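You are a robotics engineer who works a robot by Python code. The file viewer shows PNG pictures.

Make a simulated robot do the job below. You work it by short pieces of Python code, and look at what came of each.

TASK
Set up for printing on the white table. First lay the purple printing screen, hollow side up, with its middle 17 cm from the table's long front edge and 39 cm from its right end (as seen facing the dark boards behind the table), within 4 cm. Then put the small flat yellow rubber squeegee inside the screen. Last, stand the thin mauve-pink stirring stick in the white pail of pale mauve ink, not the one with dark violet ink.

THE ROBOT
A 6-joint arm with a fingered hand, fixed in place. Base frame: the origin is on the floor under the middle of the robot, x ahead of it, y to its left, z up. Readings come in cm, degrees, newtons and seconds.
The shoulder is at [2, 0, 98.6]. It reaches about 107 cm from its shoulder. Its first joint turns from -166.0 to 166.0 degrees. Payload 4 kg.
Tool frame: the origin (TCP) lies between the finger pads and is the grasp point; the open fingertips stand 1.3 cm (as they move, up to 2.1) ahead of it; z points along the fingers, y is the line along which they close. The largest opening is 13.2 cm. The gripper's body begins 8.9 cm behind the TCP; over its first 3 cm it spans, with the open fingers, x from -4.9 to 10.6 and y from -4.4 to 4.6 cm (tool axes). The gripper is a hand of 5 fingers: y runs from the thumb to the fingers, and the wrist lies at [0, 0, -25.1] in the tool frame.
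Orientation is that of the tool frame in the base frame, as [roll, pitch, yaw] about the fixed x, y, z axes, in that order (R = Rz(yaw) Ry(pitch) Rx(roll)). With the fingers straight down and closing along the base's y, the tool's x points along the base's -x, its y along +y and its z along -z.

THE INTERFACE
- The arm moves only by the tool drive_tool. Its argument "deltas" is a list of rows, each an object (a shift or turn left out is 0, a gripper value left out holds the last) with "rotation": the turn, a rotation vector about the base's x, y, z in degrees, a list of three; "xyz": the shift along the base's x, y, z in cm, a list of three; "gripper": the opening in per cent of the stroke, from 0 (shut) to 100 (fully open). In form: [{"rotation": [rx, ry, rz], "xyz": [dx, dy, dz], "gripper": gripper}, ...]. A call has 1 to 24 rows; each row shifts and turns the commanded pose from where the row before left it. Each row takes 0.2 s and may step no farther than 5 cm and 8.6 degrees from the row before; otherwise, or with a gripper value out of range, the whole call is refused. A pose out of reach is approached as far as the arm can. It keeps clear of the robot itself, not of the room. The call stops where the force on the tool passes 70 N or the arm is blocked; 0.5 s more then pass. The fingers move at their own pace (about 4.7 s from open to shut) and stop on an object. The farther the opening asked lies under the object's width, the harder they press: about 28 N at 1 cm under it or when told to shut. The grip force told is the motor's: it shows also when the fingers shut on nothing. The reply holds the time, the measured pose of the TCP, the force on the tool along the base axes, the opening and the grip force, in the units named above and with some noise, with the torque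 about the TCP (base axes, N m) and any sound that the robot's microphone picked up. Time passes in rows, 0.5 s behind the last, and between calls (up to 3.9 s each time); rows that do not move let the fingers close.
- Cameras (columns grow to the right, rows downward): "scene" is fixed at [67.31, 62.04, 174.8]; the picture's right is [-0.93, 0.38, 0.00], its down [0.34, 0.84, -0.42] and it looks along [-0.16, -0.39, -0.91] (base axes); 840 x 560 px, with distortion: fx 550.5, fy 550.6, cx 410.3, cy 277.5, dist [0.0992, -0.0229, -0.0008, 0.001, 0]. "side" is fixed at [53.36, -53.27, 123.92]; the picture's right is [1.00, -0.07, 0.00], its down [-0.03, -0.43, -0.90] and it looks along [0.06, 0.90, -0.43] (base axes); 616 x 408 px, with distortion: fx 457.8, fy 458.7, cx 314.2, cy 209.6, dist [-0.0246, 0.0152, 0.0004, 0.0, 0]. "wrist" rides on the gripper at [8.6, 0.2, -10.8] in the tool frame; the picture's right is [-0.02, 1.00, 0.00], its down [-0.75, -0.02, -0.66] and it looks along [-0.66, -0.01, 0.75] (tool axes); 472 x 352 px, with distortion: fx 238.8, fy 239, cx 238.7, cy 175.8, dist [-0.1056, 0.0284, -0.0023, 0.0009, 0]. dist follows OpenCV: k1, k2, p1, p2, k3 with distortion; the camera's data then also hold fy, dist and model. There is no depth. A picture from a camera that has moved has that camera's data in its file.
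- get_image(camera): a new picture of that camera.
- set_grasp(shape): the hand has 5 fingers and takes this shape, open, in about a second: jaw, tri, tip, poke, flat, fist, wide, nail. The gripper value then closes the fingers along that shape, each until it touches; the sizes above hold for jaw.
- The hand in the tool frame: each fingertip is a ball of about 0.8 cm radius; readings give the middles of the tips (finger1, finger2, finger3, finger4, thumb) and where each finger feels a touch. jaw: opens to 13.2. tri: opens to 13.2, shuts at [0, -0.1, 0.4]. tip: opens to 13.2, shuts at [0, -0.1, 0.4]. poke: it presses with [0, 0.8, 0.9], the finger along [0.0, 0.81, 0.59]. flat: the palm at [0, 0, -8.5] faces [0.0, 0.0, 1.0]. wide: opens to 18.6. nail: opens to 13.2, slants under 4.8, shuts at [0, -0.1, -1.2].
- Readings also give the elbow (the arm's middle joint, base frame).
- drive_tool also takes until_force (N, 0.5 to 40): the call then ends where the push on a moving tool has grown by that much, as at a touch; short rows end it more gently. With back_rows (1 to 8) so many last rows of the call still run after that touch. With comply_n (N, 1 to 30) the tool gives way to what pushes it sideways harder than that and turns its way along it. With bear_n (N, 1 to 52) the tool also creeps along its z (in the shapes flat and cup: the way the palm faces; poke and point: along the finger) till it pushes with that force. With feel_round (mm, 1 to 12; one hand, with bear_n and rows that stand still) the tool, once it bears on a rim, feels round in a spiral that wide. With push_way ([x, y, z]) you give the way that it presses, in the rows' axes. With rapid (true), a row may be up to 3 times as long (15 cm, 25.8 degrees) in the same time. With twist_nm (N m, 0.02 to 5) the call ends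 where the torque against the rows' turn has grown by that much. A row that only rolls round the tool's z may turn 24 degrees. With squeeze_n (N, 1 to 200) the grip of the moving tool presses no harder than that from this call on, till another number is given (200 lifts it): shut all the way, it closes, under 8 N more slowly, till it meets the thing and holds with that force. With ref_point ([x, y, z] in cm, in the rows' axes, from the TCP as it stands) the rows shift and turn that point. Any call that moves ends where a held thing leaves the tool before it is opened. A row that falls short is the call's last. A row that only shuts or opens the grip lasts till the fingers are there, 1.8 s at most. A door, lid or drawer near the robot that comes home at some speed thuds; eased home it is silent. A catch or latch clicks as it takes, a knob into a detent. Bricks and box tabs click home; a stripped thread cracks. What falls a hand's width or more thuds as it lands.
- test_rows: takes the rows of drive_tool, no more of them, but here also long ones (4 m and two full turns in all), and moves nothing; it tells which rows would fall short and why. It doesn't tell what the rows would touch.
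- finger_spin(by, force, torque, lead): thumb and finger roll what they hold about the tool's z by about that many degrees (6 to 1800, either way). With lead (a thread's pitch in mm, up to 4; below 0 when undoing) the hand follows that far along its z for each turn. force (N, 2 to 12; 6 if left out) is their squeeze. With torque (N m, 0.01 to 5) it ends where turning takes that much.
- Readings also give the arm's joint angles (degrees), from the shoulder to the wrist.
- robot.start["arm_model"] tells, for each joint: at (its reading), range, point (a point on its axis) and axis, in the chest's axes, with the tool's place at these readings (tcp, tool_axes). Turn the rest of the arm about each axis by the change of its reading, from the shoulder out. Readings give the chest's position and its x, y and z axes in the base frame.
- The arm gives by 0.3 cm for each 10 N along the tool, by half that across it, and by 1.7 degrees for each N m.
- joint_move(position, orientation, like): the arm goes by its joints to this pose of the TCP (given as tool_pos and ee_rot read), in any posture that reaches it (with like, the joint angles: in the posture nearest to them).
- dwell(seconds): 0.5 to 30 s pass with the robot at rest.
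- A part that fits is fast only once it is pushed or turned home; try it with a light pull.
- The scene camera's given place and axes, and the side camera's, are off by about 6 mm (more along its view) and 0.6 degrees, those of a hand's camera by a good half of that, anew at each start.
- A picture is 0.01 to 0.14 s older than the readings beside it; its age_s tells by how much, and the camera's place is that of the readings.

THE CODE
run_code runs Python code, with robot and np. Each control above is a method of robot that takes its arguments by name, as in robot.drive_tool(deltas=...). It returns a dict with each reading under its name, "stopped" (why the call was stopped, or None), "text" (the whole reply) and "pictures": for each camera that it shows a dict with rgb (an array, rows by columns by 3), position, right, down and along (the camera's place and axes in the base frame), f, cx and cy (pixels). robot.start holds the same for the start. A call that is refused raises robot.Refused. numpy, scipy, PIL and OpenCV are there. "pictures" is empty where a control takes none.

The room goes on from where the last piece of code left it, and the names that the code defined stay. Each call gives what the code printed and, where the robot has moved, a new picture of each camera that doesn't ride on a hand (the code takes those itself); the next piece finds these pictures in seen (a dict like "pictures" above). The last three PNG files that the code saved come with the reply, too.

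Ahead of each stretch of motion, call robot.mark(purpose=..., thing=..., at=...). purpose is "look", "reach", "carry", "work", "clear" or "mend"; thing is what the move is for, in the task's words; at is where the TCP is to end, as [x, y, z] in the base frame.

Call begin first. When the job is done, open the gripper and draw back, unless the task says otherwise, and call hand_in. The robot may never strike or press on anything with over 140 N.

Request:
begin()

```text
The code runs in /workdir/runs/start0.
t: 0.0
tool_pos: [26.71, 46.14, 110.78]
ee_rot: [-180.0, -0.2, 179.9]
force: [-0.3, 0.3, -0.6]
wrist_torque: [0.0, 0.02, -0.05]
grip_width: 13.2
grip_force: 0.1
shape: jaw
fingertips: [[3.51, 7.39, 0.56], [1.18, 7.39, 0.46], [-1.17, 7.39, 0.6], [-3.43, 7.37, 0.52], [-0.01, -7.63, 0.34]]
joint angles: [-61.8, 16.5, 0.0, 88.1, -0.3, 75.4, -27.9]
elbow: [9.98, 14.83, 140.93]
chest position: [-0.04, -0.08, 98.53]
chest axes: [[1.0, -0.0002, 0.0], [0.0002, 1.0, 0.0], [0.0, 0.0, 1.0]]
at 0 s; pictures: scene, side
```

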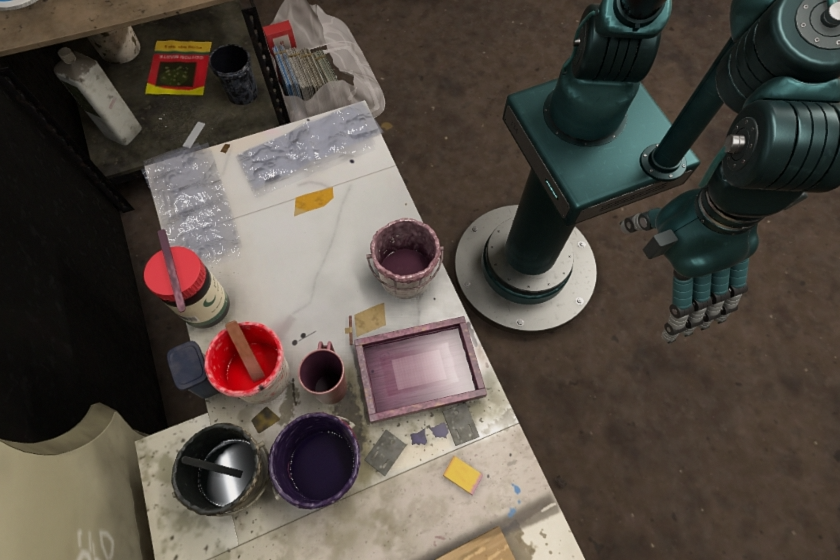

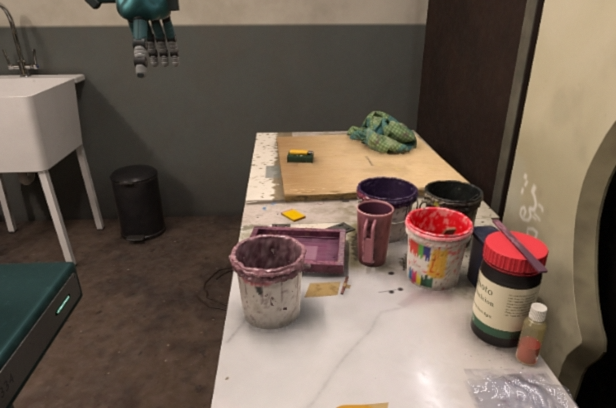

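```python
import numpy as np, cv2
from PIL import Image
s=robot.start
for k,v in s.items():
    if k not in('pictures',): print(k,v)
P0=s['pictures']
for k,v in P0.items():
    print(k,{a:b for a,b in v.items() if a!='rgb'})
w=robot.get_image(camera='wrist')
print(w['text'])
W0=w['pictures']['wrist']
print({a:b for a,b in W0.items() if a!='rgb'})
Image.fromarray(P0['scene']['rgb']).resize((1680,1120),Image.LANCZOS).save('scene.png')
Image.fromarray(P0['side']['rgb']).resize((1848,1224),Image.LANCZOS).save('side.png')
Image.fromarray(W0['rgb']).resize((944,704),Image.LANCZOS).save('wrist.png')
```

```text
stopped None
text t: 0.0
tool_pos: [26.71, 46.14, 110.78]
ee_rot: [-180.0, -0.2, 179.9]
force: [-0.3, 0.3, -0.6]
wrist_torque: [0.0, 0.02, -0.05]
grip_width: 13.2
grip_force: 0.1
shape: jaw
fingertips: [[3.51, 7.39, 0.56], [1.18, 7.39, 0.46], [-1.17, 7.39, 0.6], [-3.43, 7.37, 0.52], [-0.01, -7.63, 0.34]]
joint angles: [-61.8, 16.5, 0.0, 88.1, -0.3, 75.4, -27.9]
elbow: [9.98, 14.83, 140.93]
chest position: [-0.04, -0.08, 98.53]
chest axes: [[1.0, -0.0002, 0.0], [0.0002, 1.0, 0.0], [0.0, 0.0, 1.0]]
t 0.0
tool_pos [26.71, 46.14, 110.78]
ee_rot [-180.0, -0.2, 179.9]
force [-0.3, 0.3, -0.6]
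wrist_torque [0.0, 0.02, -0.05]
grip_width 13.2
grip_force 0.1
shape jaw
fingertips [[3.51, 7.39, 0.56], [1.18, 7.39, 0.46], [-1.17, 7.39, 0.6], [-3.43, 7.37, 0.52], [-0.01, -7.63, 0.34]]
joint angles [-61.8, 16.5, 0.0, 88.1, -0.3, 75.4, -27.9]
elbow [9.98, 14.83, 140.93]
chest position [-0.04, -0.08, 98.53]
chest axes [[1.0, -0.0002, 0.0], [0.0002, 1.0, 0.0], [0.0, 0.0, 1.0]]
arm_model {'at': [-61.81, 16.5, 0.0, 88.11, -0.26, 75.39, -27.92], 'range': [[-164.0, 164.0], [-84.0, 118.0], [0.0, 0.0], [2.0, 147.0], [-84.0, 84.0], [-115.0, 115.0], [-172.0, 172.0]], 'point': [[2.0, 0.0, -17.61], [2.0, 0.0, 0.0], [3.83, 3.41, 13.08], [9.93, 14.79, 42.45], [22.9, 38.99, 39.47], [26.71, 46.18, 37.35], [26.7, 46.18, 30.35]], 'axis': [[0.0, 0.0, -1.0], [-0.8814, 0.4724, 0.0], [0.0, 0.0, 0.0], [-0.8814, 0.4724, 0.0], [-0.1192, -0.2224, -0.9677], [-0.8834, 0.4685, 0.0011], [-0.001, 0.0006, -1.0]], 'slides': [False, False, False, False, False, False, False], 'tcp': [26.68, 46.19, 12.21], 'tool_axes': [[-1.0, 0.0004, 0.001], [0.0004, 1.0, 0.0006], [-0.001, 0.0006, -1.0]]}
scene {'position': array([ 67.31,  62.04, 174.8 ]), 'right': array([-0.9262,  0.3771,  0.    ]), 'down': array([ 0.3424,  0.8409, -0.4191]), 'along': array([-0.1581, -0.3881, -0.9079]), 'f': 550.5, 'cx': 410.3, 'cy': 277.5, 'fy': 550.6, 'dist': array([ 0.0992, -0.0229, -0.0008,  0.001 ,  0.    ]), 'model': 'radial', 'age_s': 0.099}
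wrist {'position': array([ 18.25,  46.29, 121.67]), 'right': array([2.210e-02, 9.998e-01, 5.000e-04]), 'down': array([ 0.7537, -0.0169,  0.6571]), 'along': array([ 0.657 , -0.0141, -0.7538]), 'f': 238.8, 'cx': 238.7, 'cy': 175.8, 'fy': 239.0, 'dist': array([-0.1056,  0.0284, -0.0023,  0.0009,  0.    ]), 'model': 'radial', 'age_s': 0.034}
side {'position': array([ 53.36, -53.27, 123.92]), 'right': array([ 0.9975, -0.07  ,  0.    ]), 'down': array([-0.0301, -0.4284, -0.9031]), 'along': array([ 0.0632,  0.9009, -0.4294]), 'f': 457.8, 'cx': 314.2, 'cy': 209.6, 'fy': 458.7, 'dist': array([-0.0246,  0.0152,  0.0004,  0.    ,  0.    ]), 'model': 'radial', 'age_s': 0.079}
taken
{'position': array([ 18.25,  46.29, 121.67]), 'right': array([2.210e-02, 9.998e-01, 5.000e-04]), 'down': array([ 0.7537, -0.0169,  0.6571]), 'along': array([ 0.657 , -0.0141, -0.7538]), 'f': 238.8, 'cx': 238.7, 'cy': 175.8, 'fy': 239.0, 'dist': array([-0.1056,  0.0284, -0.0023,  0.0009,  0.    ]), 'model': 'radial', 'age_s': 0.034}
at 0 s; pictures: scene.png, side.png, wrist.png
```

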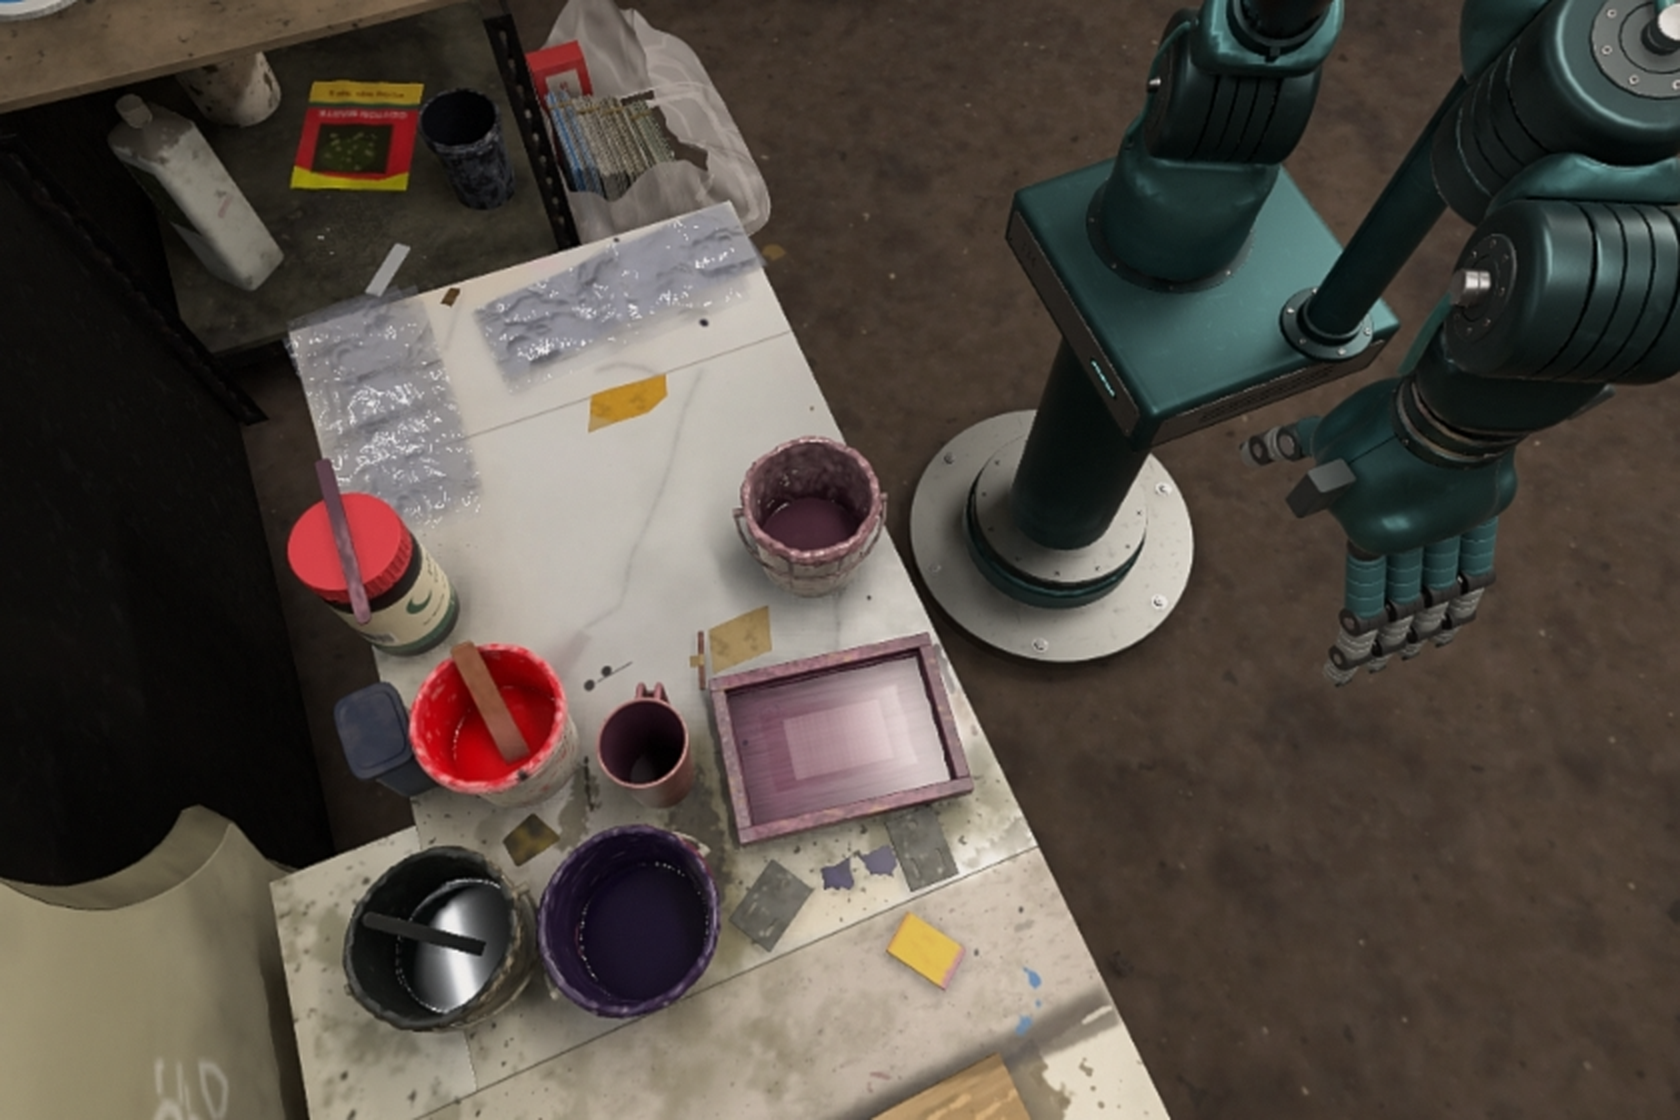

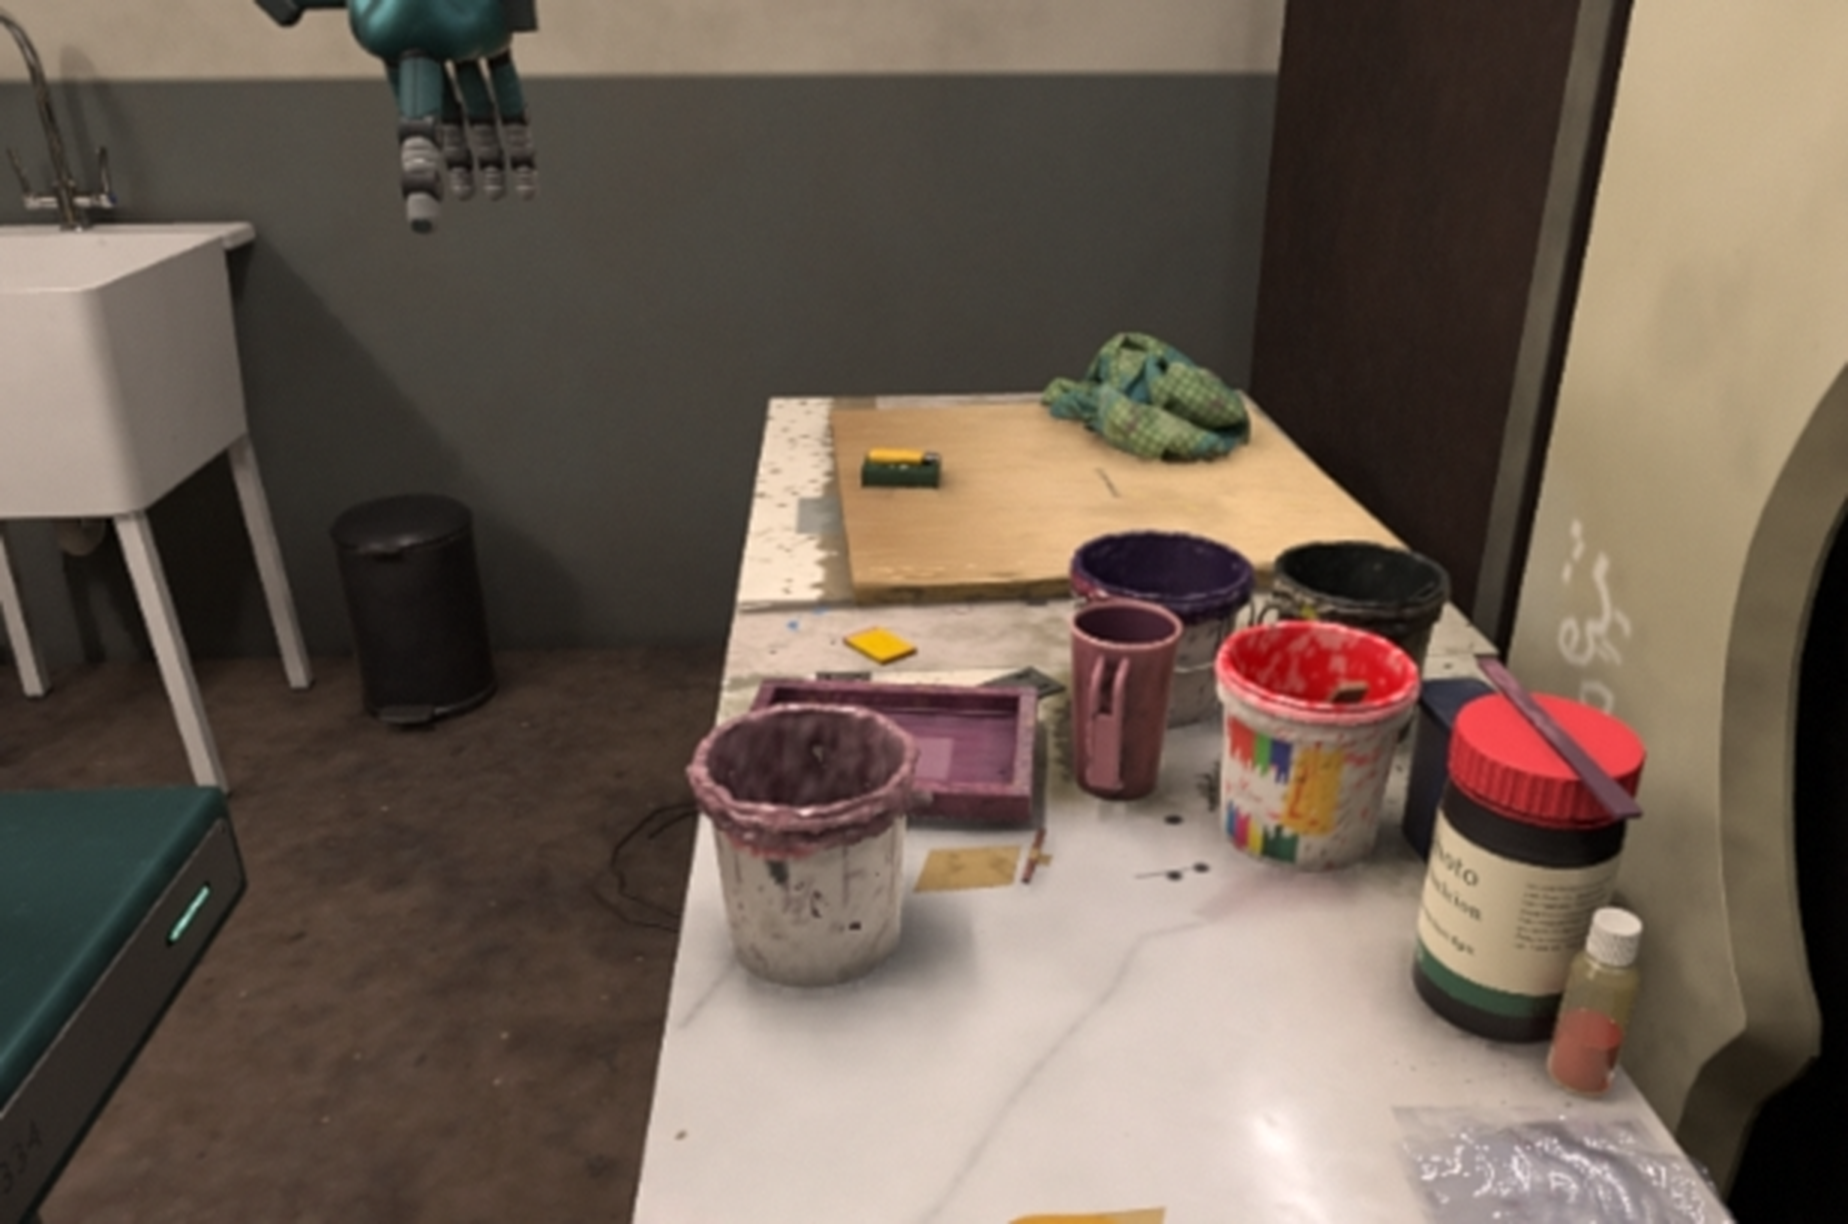

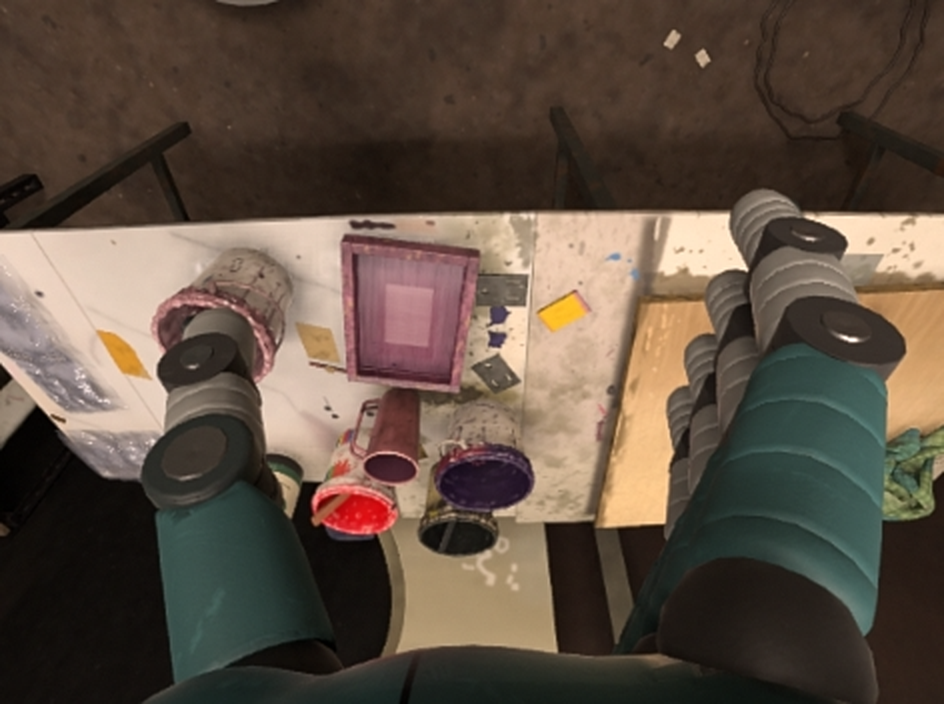

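```python
from scipy.spatial.transform import Rotation as Rot
from PIL import ImageDraw
def K(c): return np.array([[c['f'],0,c['cx']],[0,c['fy'],c['cy']],[0,0,1.]])
def Rc(c): return np.array([c['right'],c['down'],c['along']])
def ray(c,u,v):
    p=cv2.undistortPointsIter(np.array([[[u,v]]],float),K(c),np.array(c['dist'],float),None,None,(3,100,1e-9))[0,0]
    d=Rc(c).T@np.array([p[0],p[1],1]);return np.array(c['position'],float),d/np.linalg.norm(d)
def onz(c,u,v,z):
    o,d=ray(c,u,v);return o+d*(z-o[2])/d[2]
def proj(c,P):
    P=np.atleast_2d(np.array(P,float));q=(P-c['position'])@Rc(c).T
    return cv2.projectPoints(q,np.zeros(3),np.zeros(3),K(c),np.array(c['dist'],float))[0][:,0]
def tri(obs):
    A=np.zeros((3,3));b=np.zeros(3)
    for c,u,v in obs:
        o,d=ray(c,u,v);M=np.eye(3)-np.outer(d,d);A+=M;b+=M@o
    p=np.linalg.solve(A,b)
    return p.round(2),[np.round(proj(c,p)[0]-[u,v],1).tolist() for c,u,v in obs]
def avg(cam,n=6):
    L=[robot.get_image(camera=cam)['pictures'][cam] for i in range(n)]
    c=dict(L[-1]);c['rgb']=np.mean([l['rgb'].astype(float) for l in L],0).round().astype(np.uint8)
    for k in('position','right','down','along'): c[k]=np.mean([l[k] for l in L],0)
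    return c
def crop(c,x0,y0,x1,y1,name,s=None,pts=None,step=10,gam=1.0):
    if s is None: s=int(min(1400/(x1-x0),1100/(y1-y0)))
    a=c['rgb'][y0:y1,x0:x1]
    if gam!=1: a=(255*(a/255.)**gam).astype(np.uint8)
    im=Image.fromarray(a).resize((a.shape[1]*s,a.shape[0]*s),Image.BICUBIC)
    d=ImageDraw.Draw(im)
    for x in range(-(-x0//step)*step,x1,step):
        X=(x-x0+.5)*s;d.line([X,0,X,8],fill='cyan');d.text((X+2,8),str(x),fill='cyan')
        for y in range(-(-y0//step)*step,y1,step):
            Y=(y-y0+.5)*s;d.ellipse([X-1,Y-1,X+1,Y+1],fill='cyan')
    for y in range(-(-y0//step)*step,y1,step):
        Y=(y-y0+.5)*s;d.line([0,Y,8,Y],fill='cyan');d.text((10,Y-5),str(y),fill='cyan')
    if pts is not None:
        for u,v in proj(c,pts):
            X=(u-x0+.5)*s;Y=(v-y0+.5)*s;d.ellipse([X-3,Y-3,X+3,Y+3],outline='lime')
    im.save(name);print(name,'scale',s,'origin',x0,y0)
SC=avg('scene');SI=avg('side');WR=avg('wrist')
crop(SC,330,300,530,510,'a.png',s=6)
crop(SI,220,180,400,340,'b.png',s=8)
crop(WR,130,95,320,215,'c.png',s=8)
```

```text
a.png scale 6 origin 330 300
b.png scale 8 origin 220 180
c.png scale 8 origin 130 95
at 0 s; pictures: a.png, b.png, c.png
```

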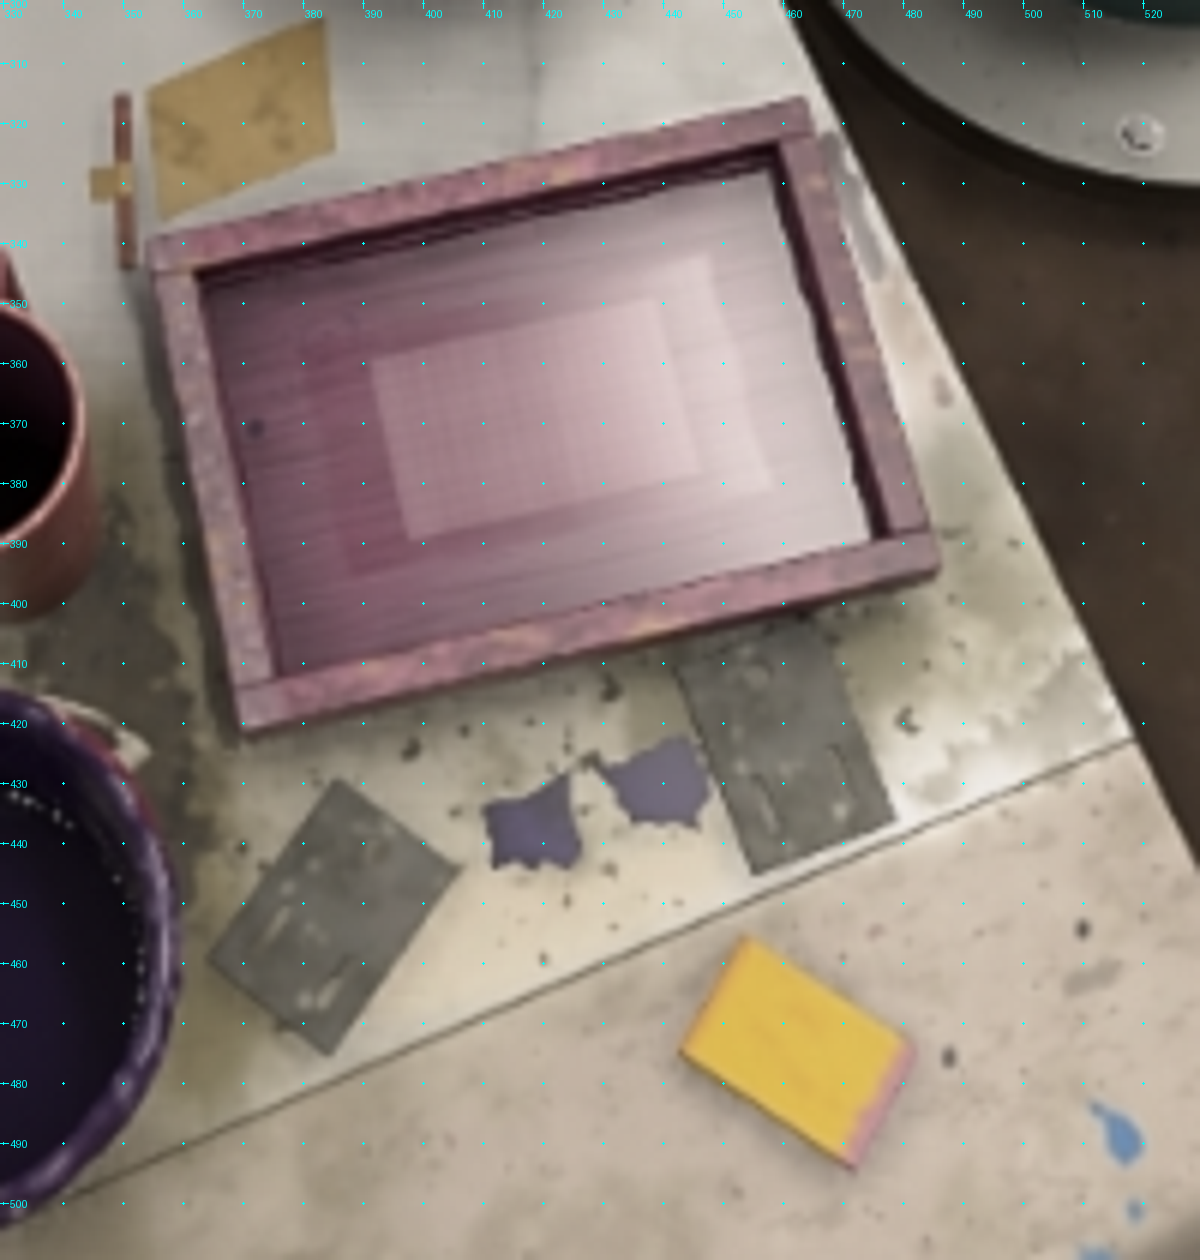

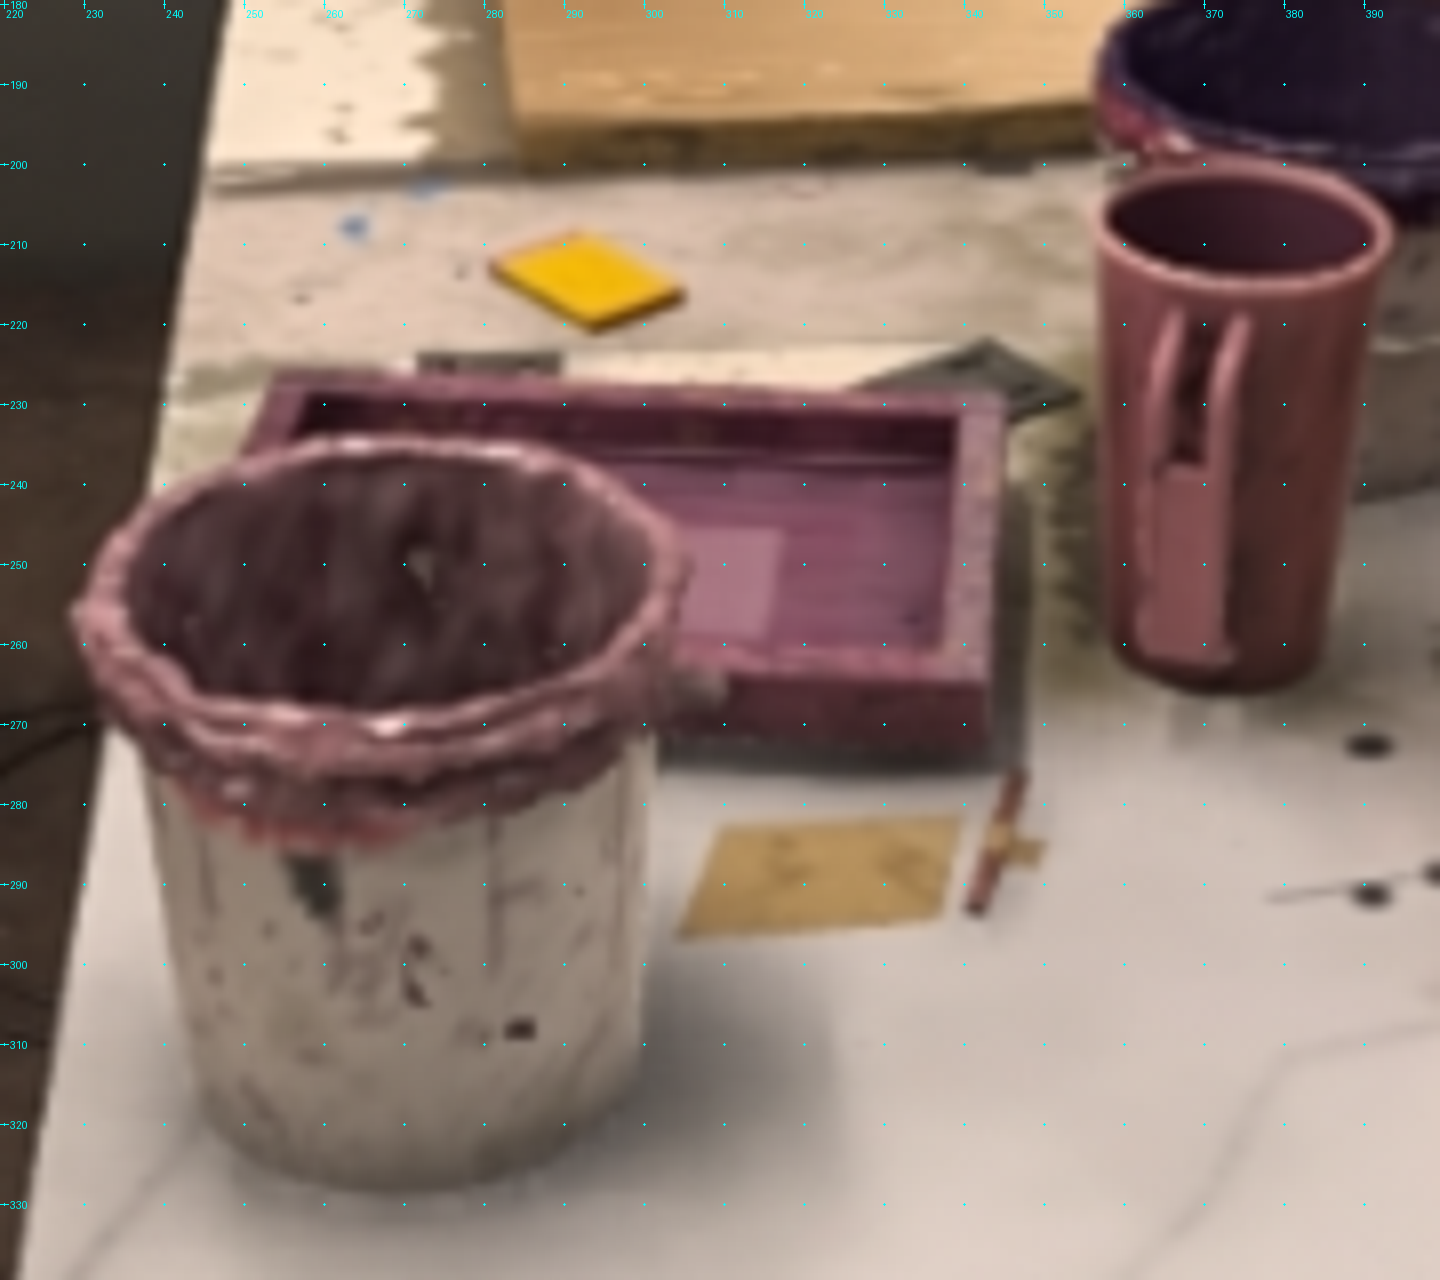

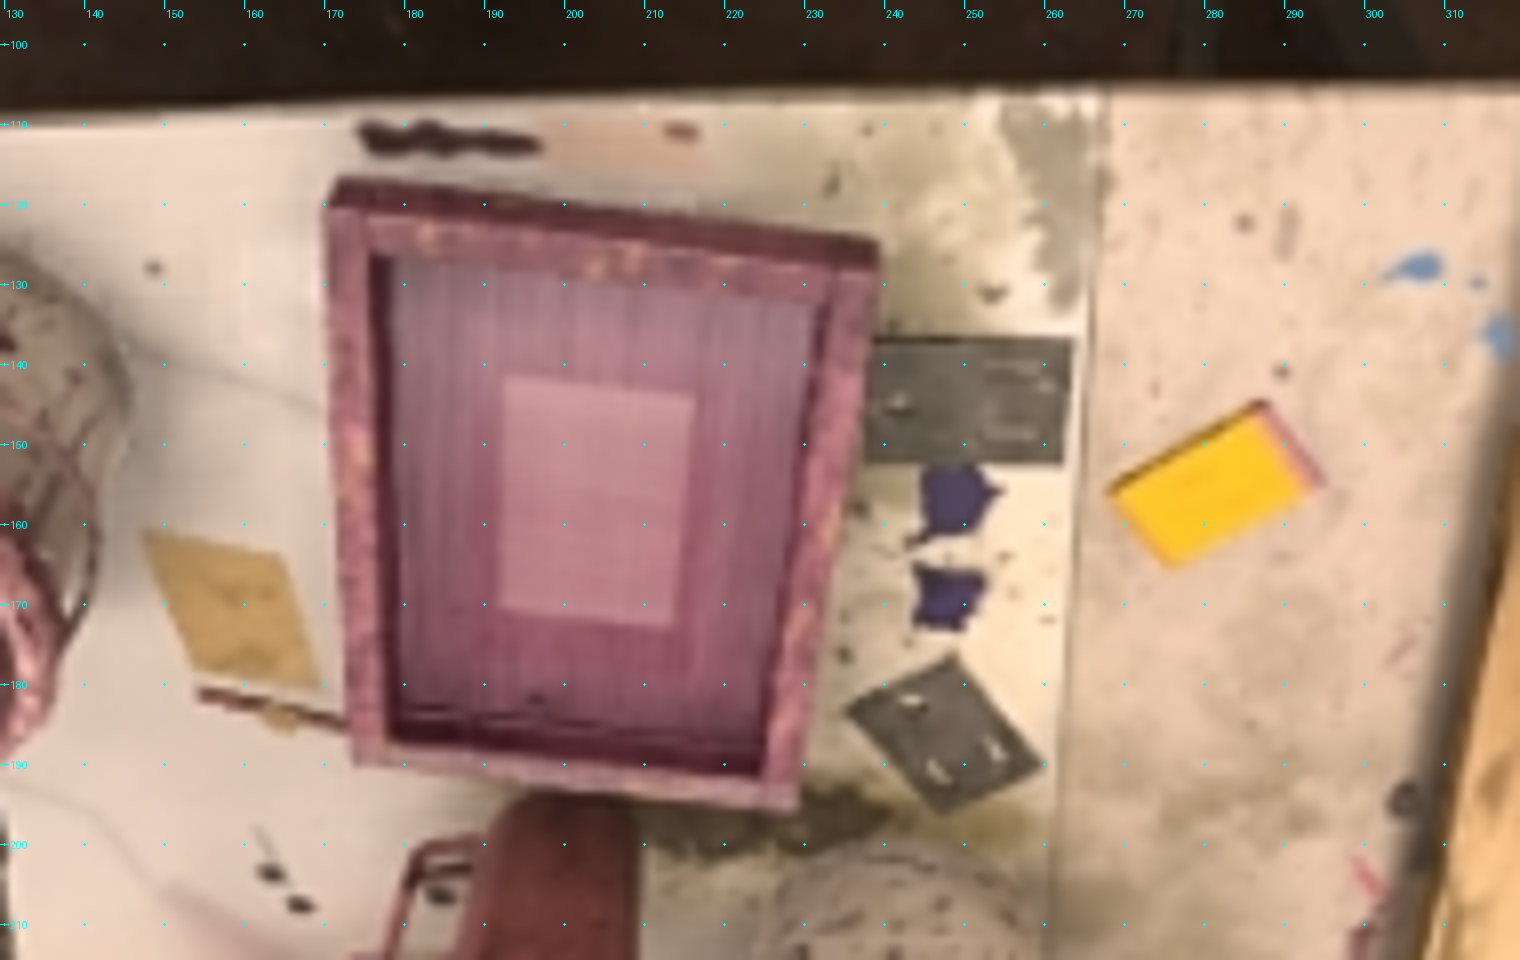

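```python
crop(SC,130,210,330,400,'a.png',s=6)
crop(SI,440,195,580,380,'b.png',s=7)
crop(SC,260,85,460,310,'c.png',s=6)
```

```text
a.png scale 6 origin 130 210
b.png scale 7 origin 440 195
c.png scale 6 origin 260 85
at 0 s; pictures: a.png, b.png, c.png
```

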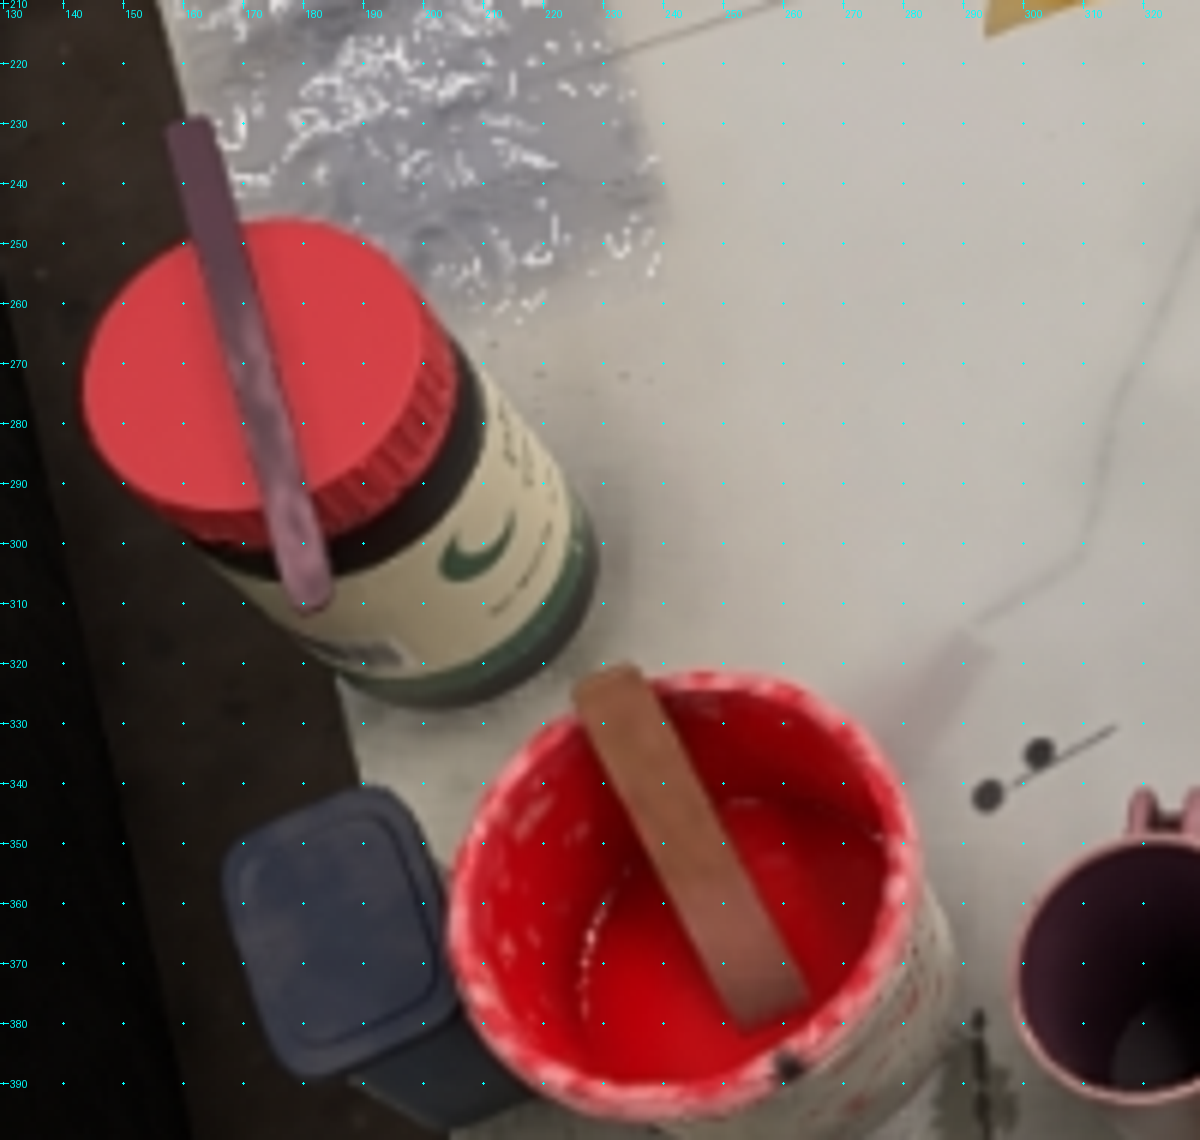

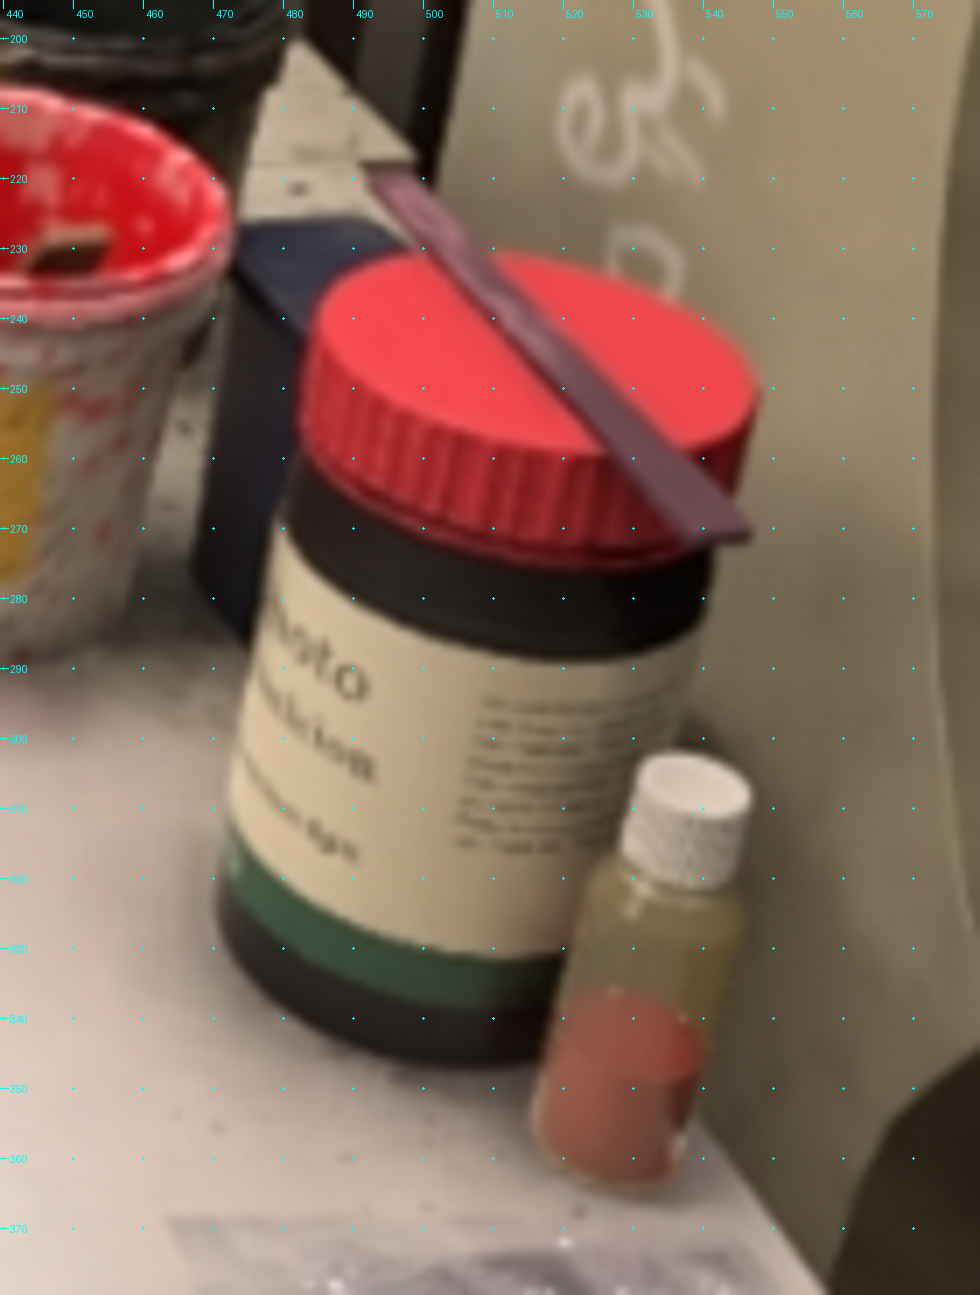

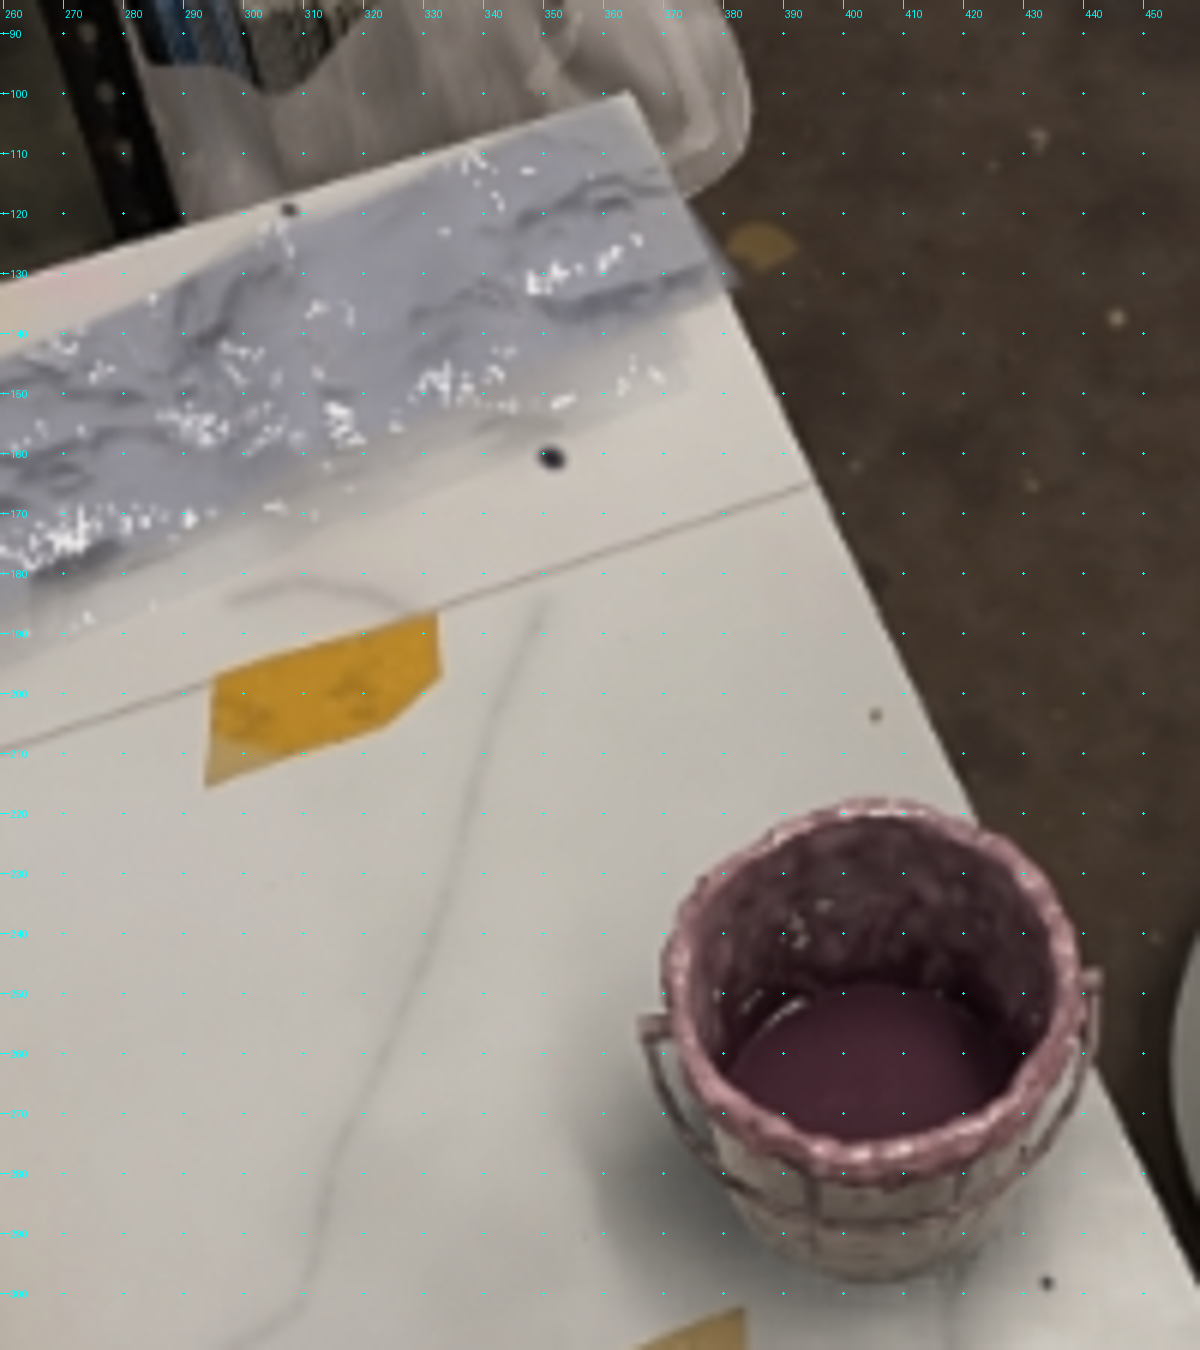

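```python
def cp(x0,y0,s): return lambda X,Y:(x0+X/s-.5,y0+Y/s-.5)
sa=cp(330,300,6);sb=cp(220,180,8);wc=cp(130,95,8);s2=cp(130,210,6);i2=cp(440,195,7);s3=cp(260,85,6);iF=cp(0,0,3);wF=cp(0,0,2);sF=cp(0,0,2)
feat={
'tape1':(1,dict(sc=sa(148,90),si=sb(942,918),wr=wc(195,668))),
'tape2':(1,dict(sc=sa(160,220),si=sb(962,815),wr=wc(321,690))),
'tape3':(1,dict(sc=sa(336,150),si=sb(720,828),wr=wc(283,556))),
'tape4':(1,dict(sc=sa(326,16),si=sb(677,939),wr=wc(141,530))),
'dot1':(1,dict(sc=s2(1039,753),si=sb(1371,895),wr=wc(271,873))),
'dot2':(1,dict(sc=s2(988,796),si=sb(1440,874),wr=wc(300,906))),
'blue':(1,dict(sc=sa(1124,1140),si=sb(354,228),wr=wc(1421,267))),
'dot3':(1,dict(sc=sa(1082,929),si=sb(302,298),wr=wc(1245,222))),
'dot4':(1,dict(sc=sa(949,1057),si=sb(461,271),wr=wc(1283,372))),
'g1':(1,dict(sc=sa(330,1056),si=sb(990,338),wr=wc(943,815))),
'g2':(1,dict(sc=sa(206,960),si=sb(1084,397),))
,'g3':(1,dict(sc=sa(897,820),si=sb(416,353),wr=wc(1075,338))),
'g4':(1,dict(sc=sa(755,876),si=sb(561,352),wr=wc(1064,464))),
'dot5':(1,dict(sc=s3(875,715),si=iF(681,1135))),
'dot6':(1,dict(sc=s3(1046,1282),wr=wc(154,268))),
'ytape':(1,dict(sc=s3(205,788),si=iF(1165,1208),wr=wF(151,379))),
'dot7':(1,dict(sc=s3(551,458),wr=wF(40,293))),
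'scrA':(0,dict(sc=sa(146,240),si=sb(988,678),wr=wc(353,765))),
'scrB':(0,dict(sc=sa(241,732),si=sb(1006,394),wr=wc(797,809))),
'scrC':(0,dict(sc=sa(941,568),si=sb(274,372),wr=wc(878,271))),
'scrD':(0,dict(sc=sa(805,95),wr=wc(326,209))),
'sq1':(0,dict(sc=sa(746,933),si=sb(594,321),wr=wc(1107,494))),
'sq2':(0,dict(sc=sa(916,1045),si=sb(490,260),wr=wc(1266,404))),
'sq3':(0,dict(sc=sa(853,1166),si=sb(579,230),wr=wc(1326,484))),
'sq4':(0,dict(sc=sa(680,1049),si=sb(684,288),wr=wc(1172,572))),
'st1':(0,dict(sc=s2(188,120),si=i2(724,535))),
'st2':(0,dict(sc=s2(313,608),si=i2(384,163))),
}
feat['g1']=(1,dict(sc=sa(330,1056),si=sb(990,338),wr=wc(1044,768)))
feat['g2']=(1,dict(sc=sa(206,960),si=sb(1084,397),wr=wc(943,815)))
cams=dict(sc=SC,si=SI,wr=WR)
for k,(fl,o) in feat.items(): print(k,*tri([(cams[c],*uv) for c,uv in o.items()]))
```

```text
tape1 [63.02 20.62 70.3 ] [[-1.3, 0.0], [-0.4, -0.9], [-0.1, -0.8]]
tape2 [64.14 25.08 70.27] [[-1.1, -0.2], [0.0, -1.0], [-0.0, -1.0]]
tape3 [57.9  25.02 70.24] [[-1.2, 0.1], [0.0, -1.1], [-0.2, -1.2]]
tape4 [56.54 20.36 70.3 ] [[-1.6, 0.0], [-0.1, -1.3], [-0.2, -1.4]]
dot1 [73.88 20.87 70.32] [[-1.2, -0.0], [0.0, -1.2], [-0.1, -1.0]]
dot2 [75.84 21.63 70.33] [[-1.1, -0.2], [0.2, -1.2], [-0.1, -1.0]]
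blue [47.5  62.27 70.14] [[-1.2, 0.8], [0.2, -1.1], [-0.6, -1.5]]
dot3 [45.94 56.67 70.19] [[-0.8, 0.8], [0.2, -0.9], [-0.7, -1.3]]
dot4 [51.22 58.41 70.21] [[-0.9, 0.8], [0.2, -1.1], [-0.7, -1.4]]
g1 [68.22 51.48 70.6 ] [[-1.4, 0.4], [-0.0, -1.2], [-0.3, -1.2]]
g2 [70.72 47.63 70.45] [[-1.4, 0.7], [0.0, -1.4], [-0.6, -1.4]]
g3 [49.78 51.77 70.48] [[-0.9, 0.5], [0.1, -0.9], [-0.4, -1.1]]
g4 [54.46 51.62 70.49] [[-1.0, 0.4], [0.3, -1.1], [-0.4, -1.3]]
dot5 [43.4   0.14 70.18] [[-0.4, 0.2], [-0.7, -0.1]]
dot6 [46.53 23.76 70.98] [[0.0, -0.0], [0.0, 0.0]]
ytape [67.29 -6.28 70.35] [[-0.8, -0.8], [-0.6, -0.5], [0.5, -0.4]]
dot7 [ 50.62 -14.82  70.73] [[0.0, 0.1], [-0.1, -0.0]]
scrA [64.92 26.7  73.39] [[-1.2, 0.2], [-0.1, -1.1], [-0.2, -1.1]]
scrB [67.44 42.35 73.36] [[-1.3, 0.5], [-0.1, -1.1], [-0.4, -1.1]]
scrC [45.75 45.75 73.07] [[-1.0, 0.3], [0.3, -0.9], [-0.3, -1.4]]
scrD [43.18 30.45 73.99] [[0.1, 0.2], [-0.2, 0.0]]
sq1 [55.48 53.04 70.84] [[-1.3, 0.6], [-0.1, -1.0], [-0.5, -1.2]]
sq2 [52.11 57.83 70.83] [[-1.0, 1.2], [-0.2, -1.0], [-0.8, -1.0]]
sq3 [55.2  60.1  70.83] [[-0.9, 1.3], [-0.0, -1.2], [-1.0, -1.3]]
sq4 [58.6  55.32 70.92] [[-1.1, 1.0], [0.2, -1.4], [-0.8, -1.6]]
st1 [89.8  -0.53 87.96] [[-0.7, -0.1], [-0.8, 0.1]]
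st2 [89.88 16.24 88.11] [[-0.9, -0.0], [-0.9, 0.2]]
at 0 s; pictures: none, as the robot has not moved
```

```python
def Rt(r): return Rot.from_euler('xyz',r['ee_rot'],degrees=True).as_matrix()
def tips(r): return np.array(r['tool_pos'])+np.array(r['fingertips'])@Rt(r).T
T0=tips(robot.start);print(T0)
crop(SC,610,190,770,360,'a.png',s=7,pts=T0)
crop(SI,110,10,200,90,'b.png',s=12,pts=T0)
crop(WR,0,0,472,352,'c.png',s=3,pts=T0,step=20)
```

```text
[[ 23.21096994  53.53611822 110.2322556 ]
 [ 25.54130127  53.53205102 110.32412177]
 [ 27.89079468  53.52795038 110.17591959]
 [ 30.15102181  53.5040055  110.24803023]
 [ 26.70549625  38.50999624 110.43996716]]
a.png scale 7 origin 610 190
b.png scale 12 origin 110 10
c.png scale 3 origin 0 0
at 0 s; pictures: a.png, b.png, c.png
```

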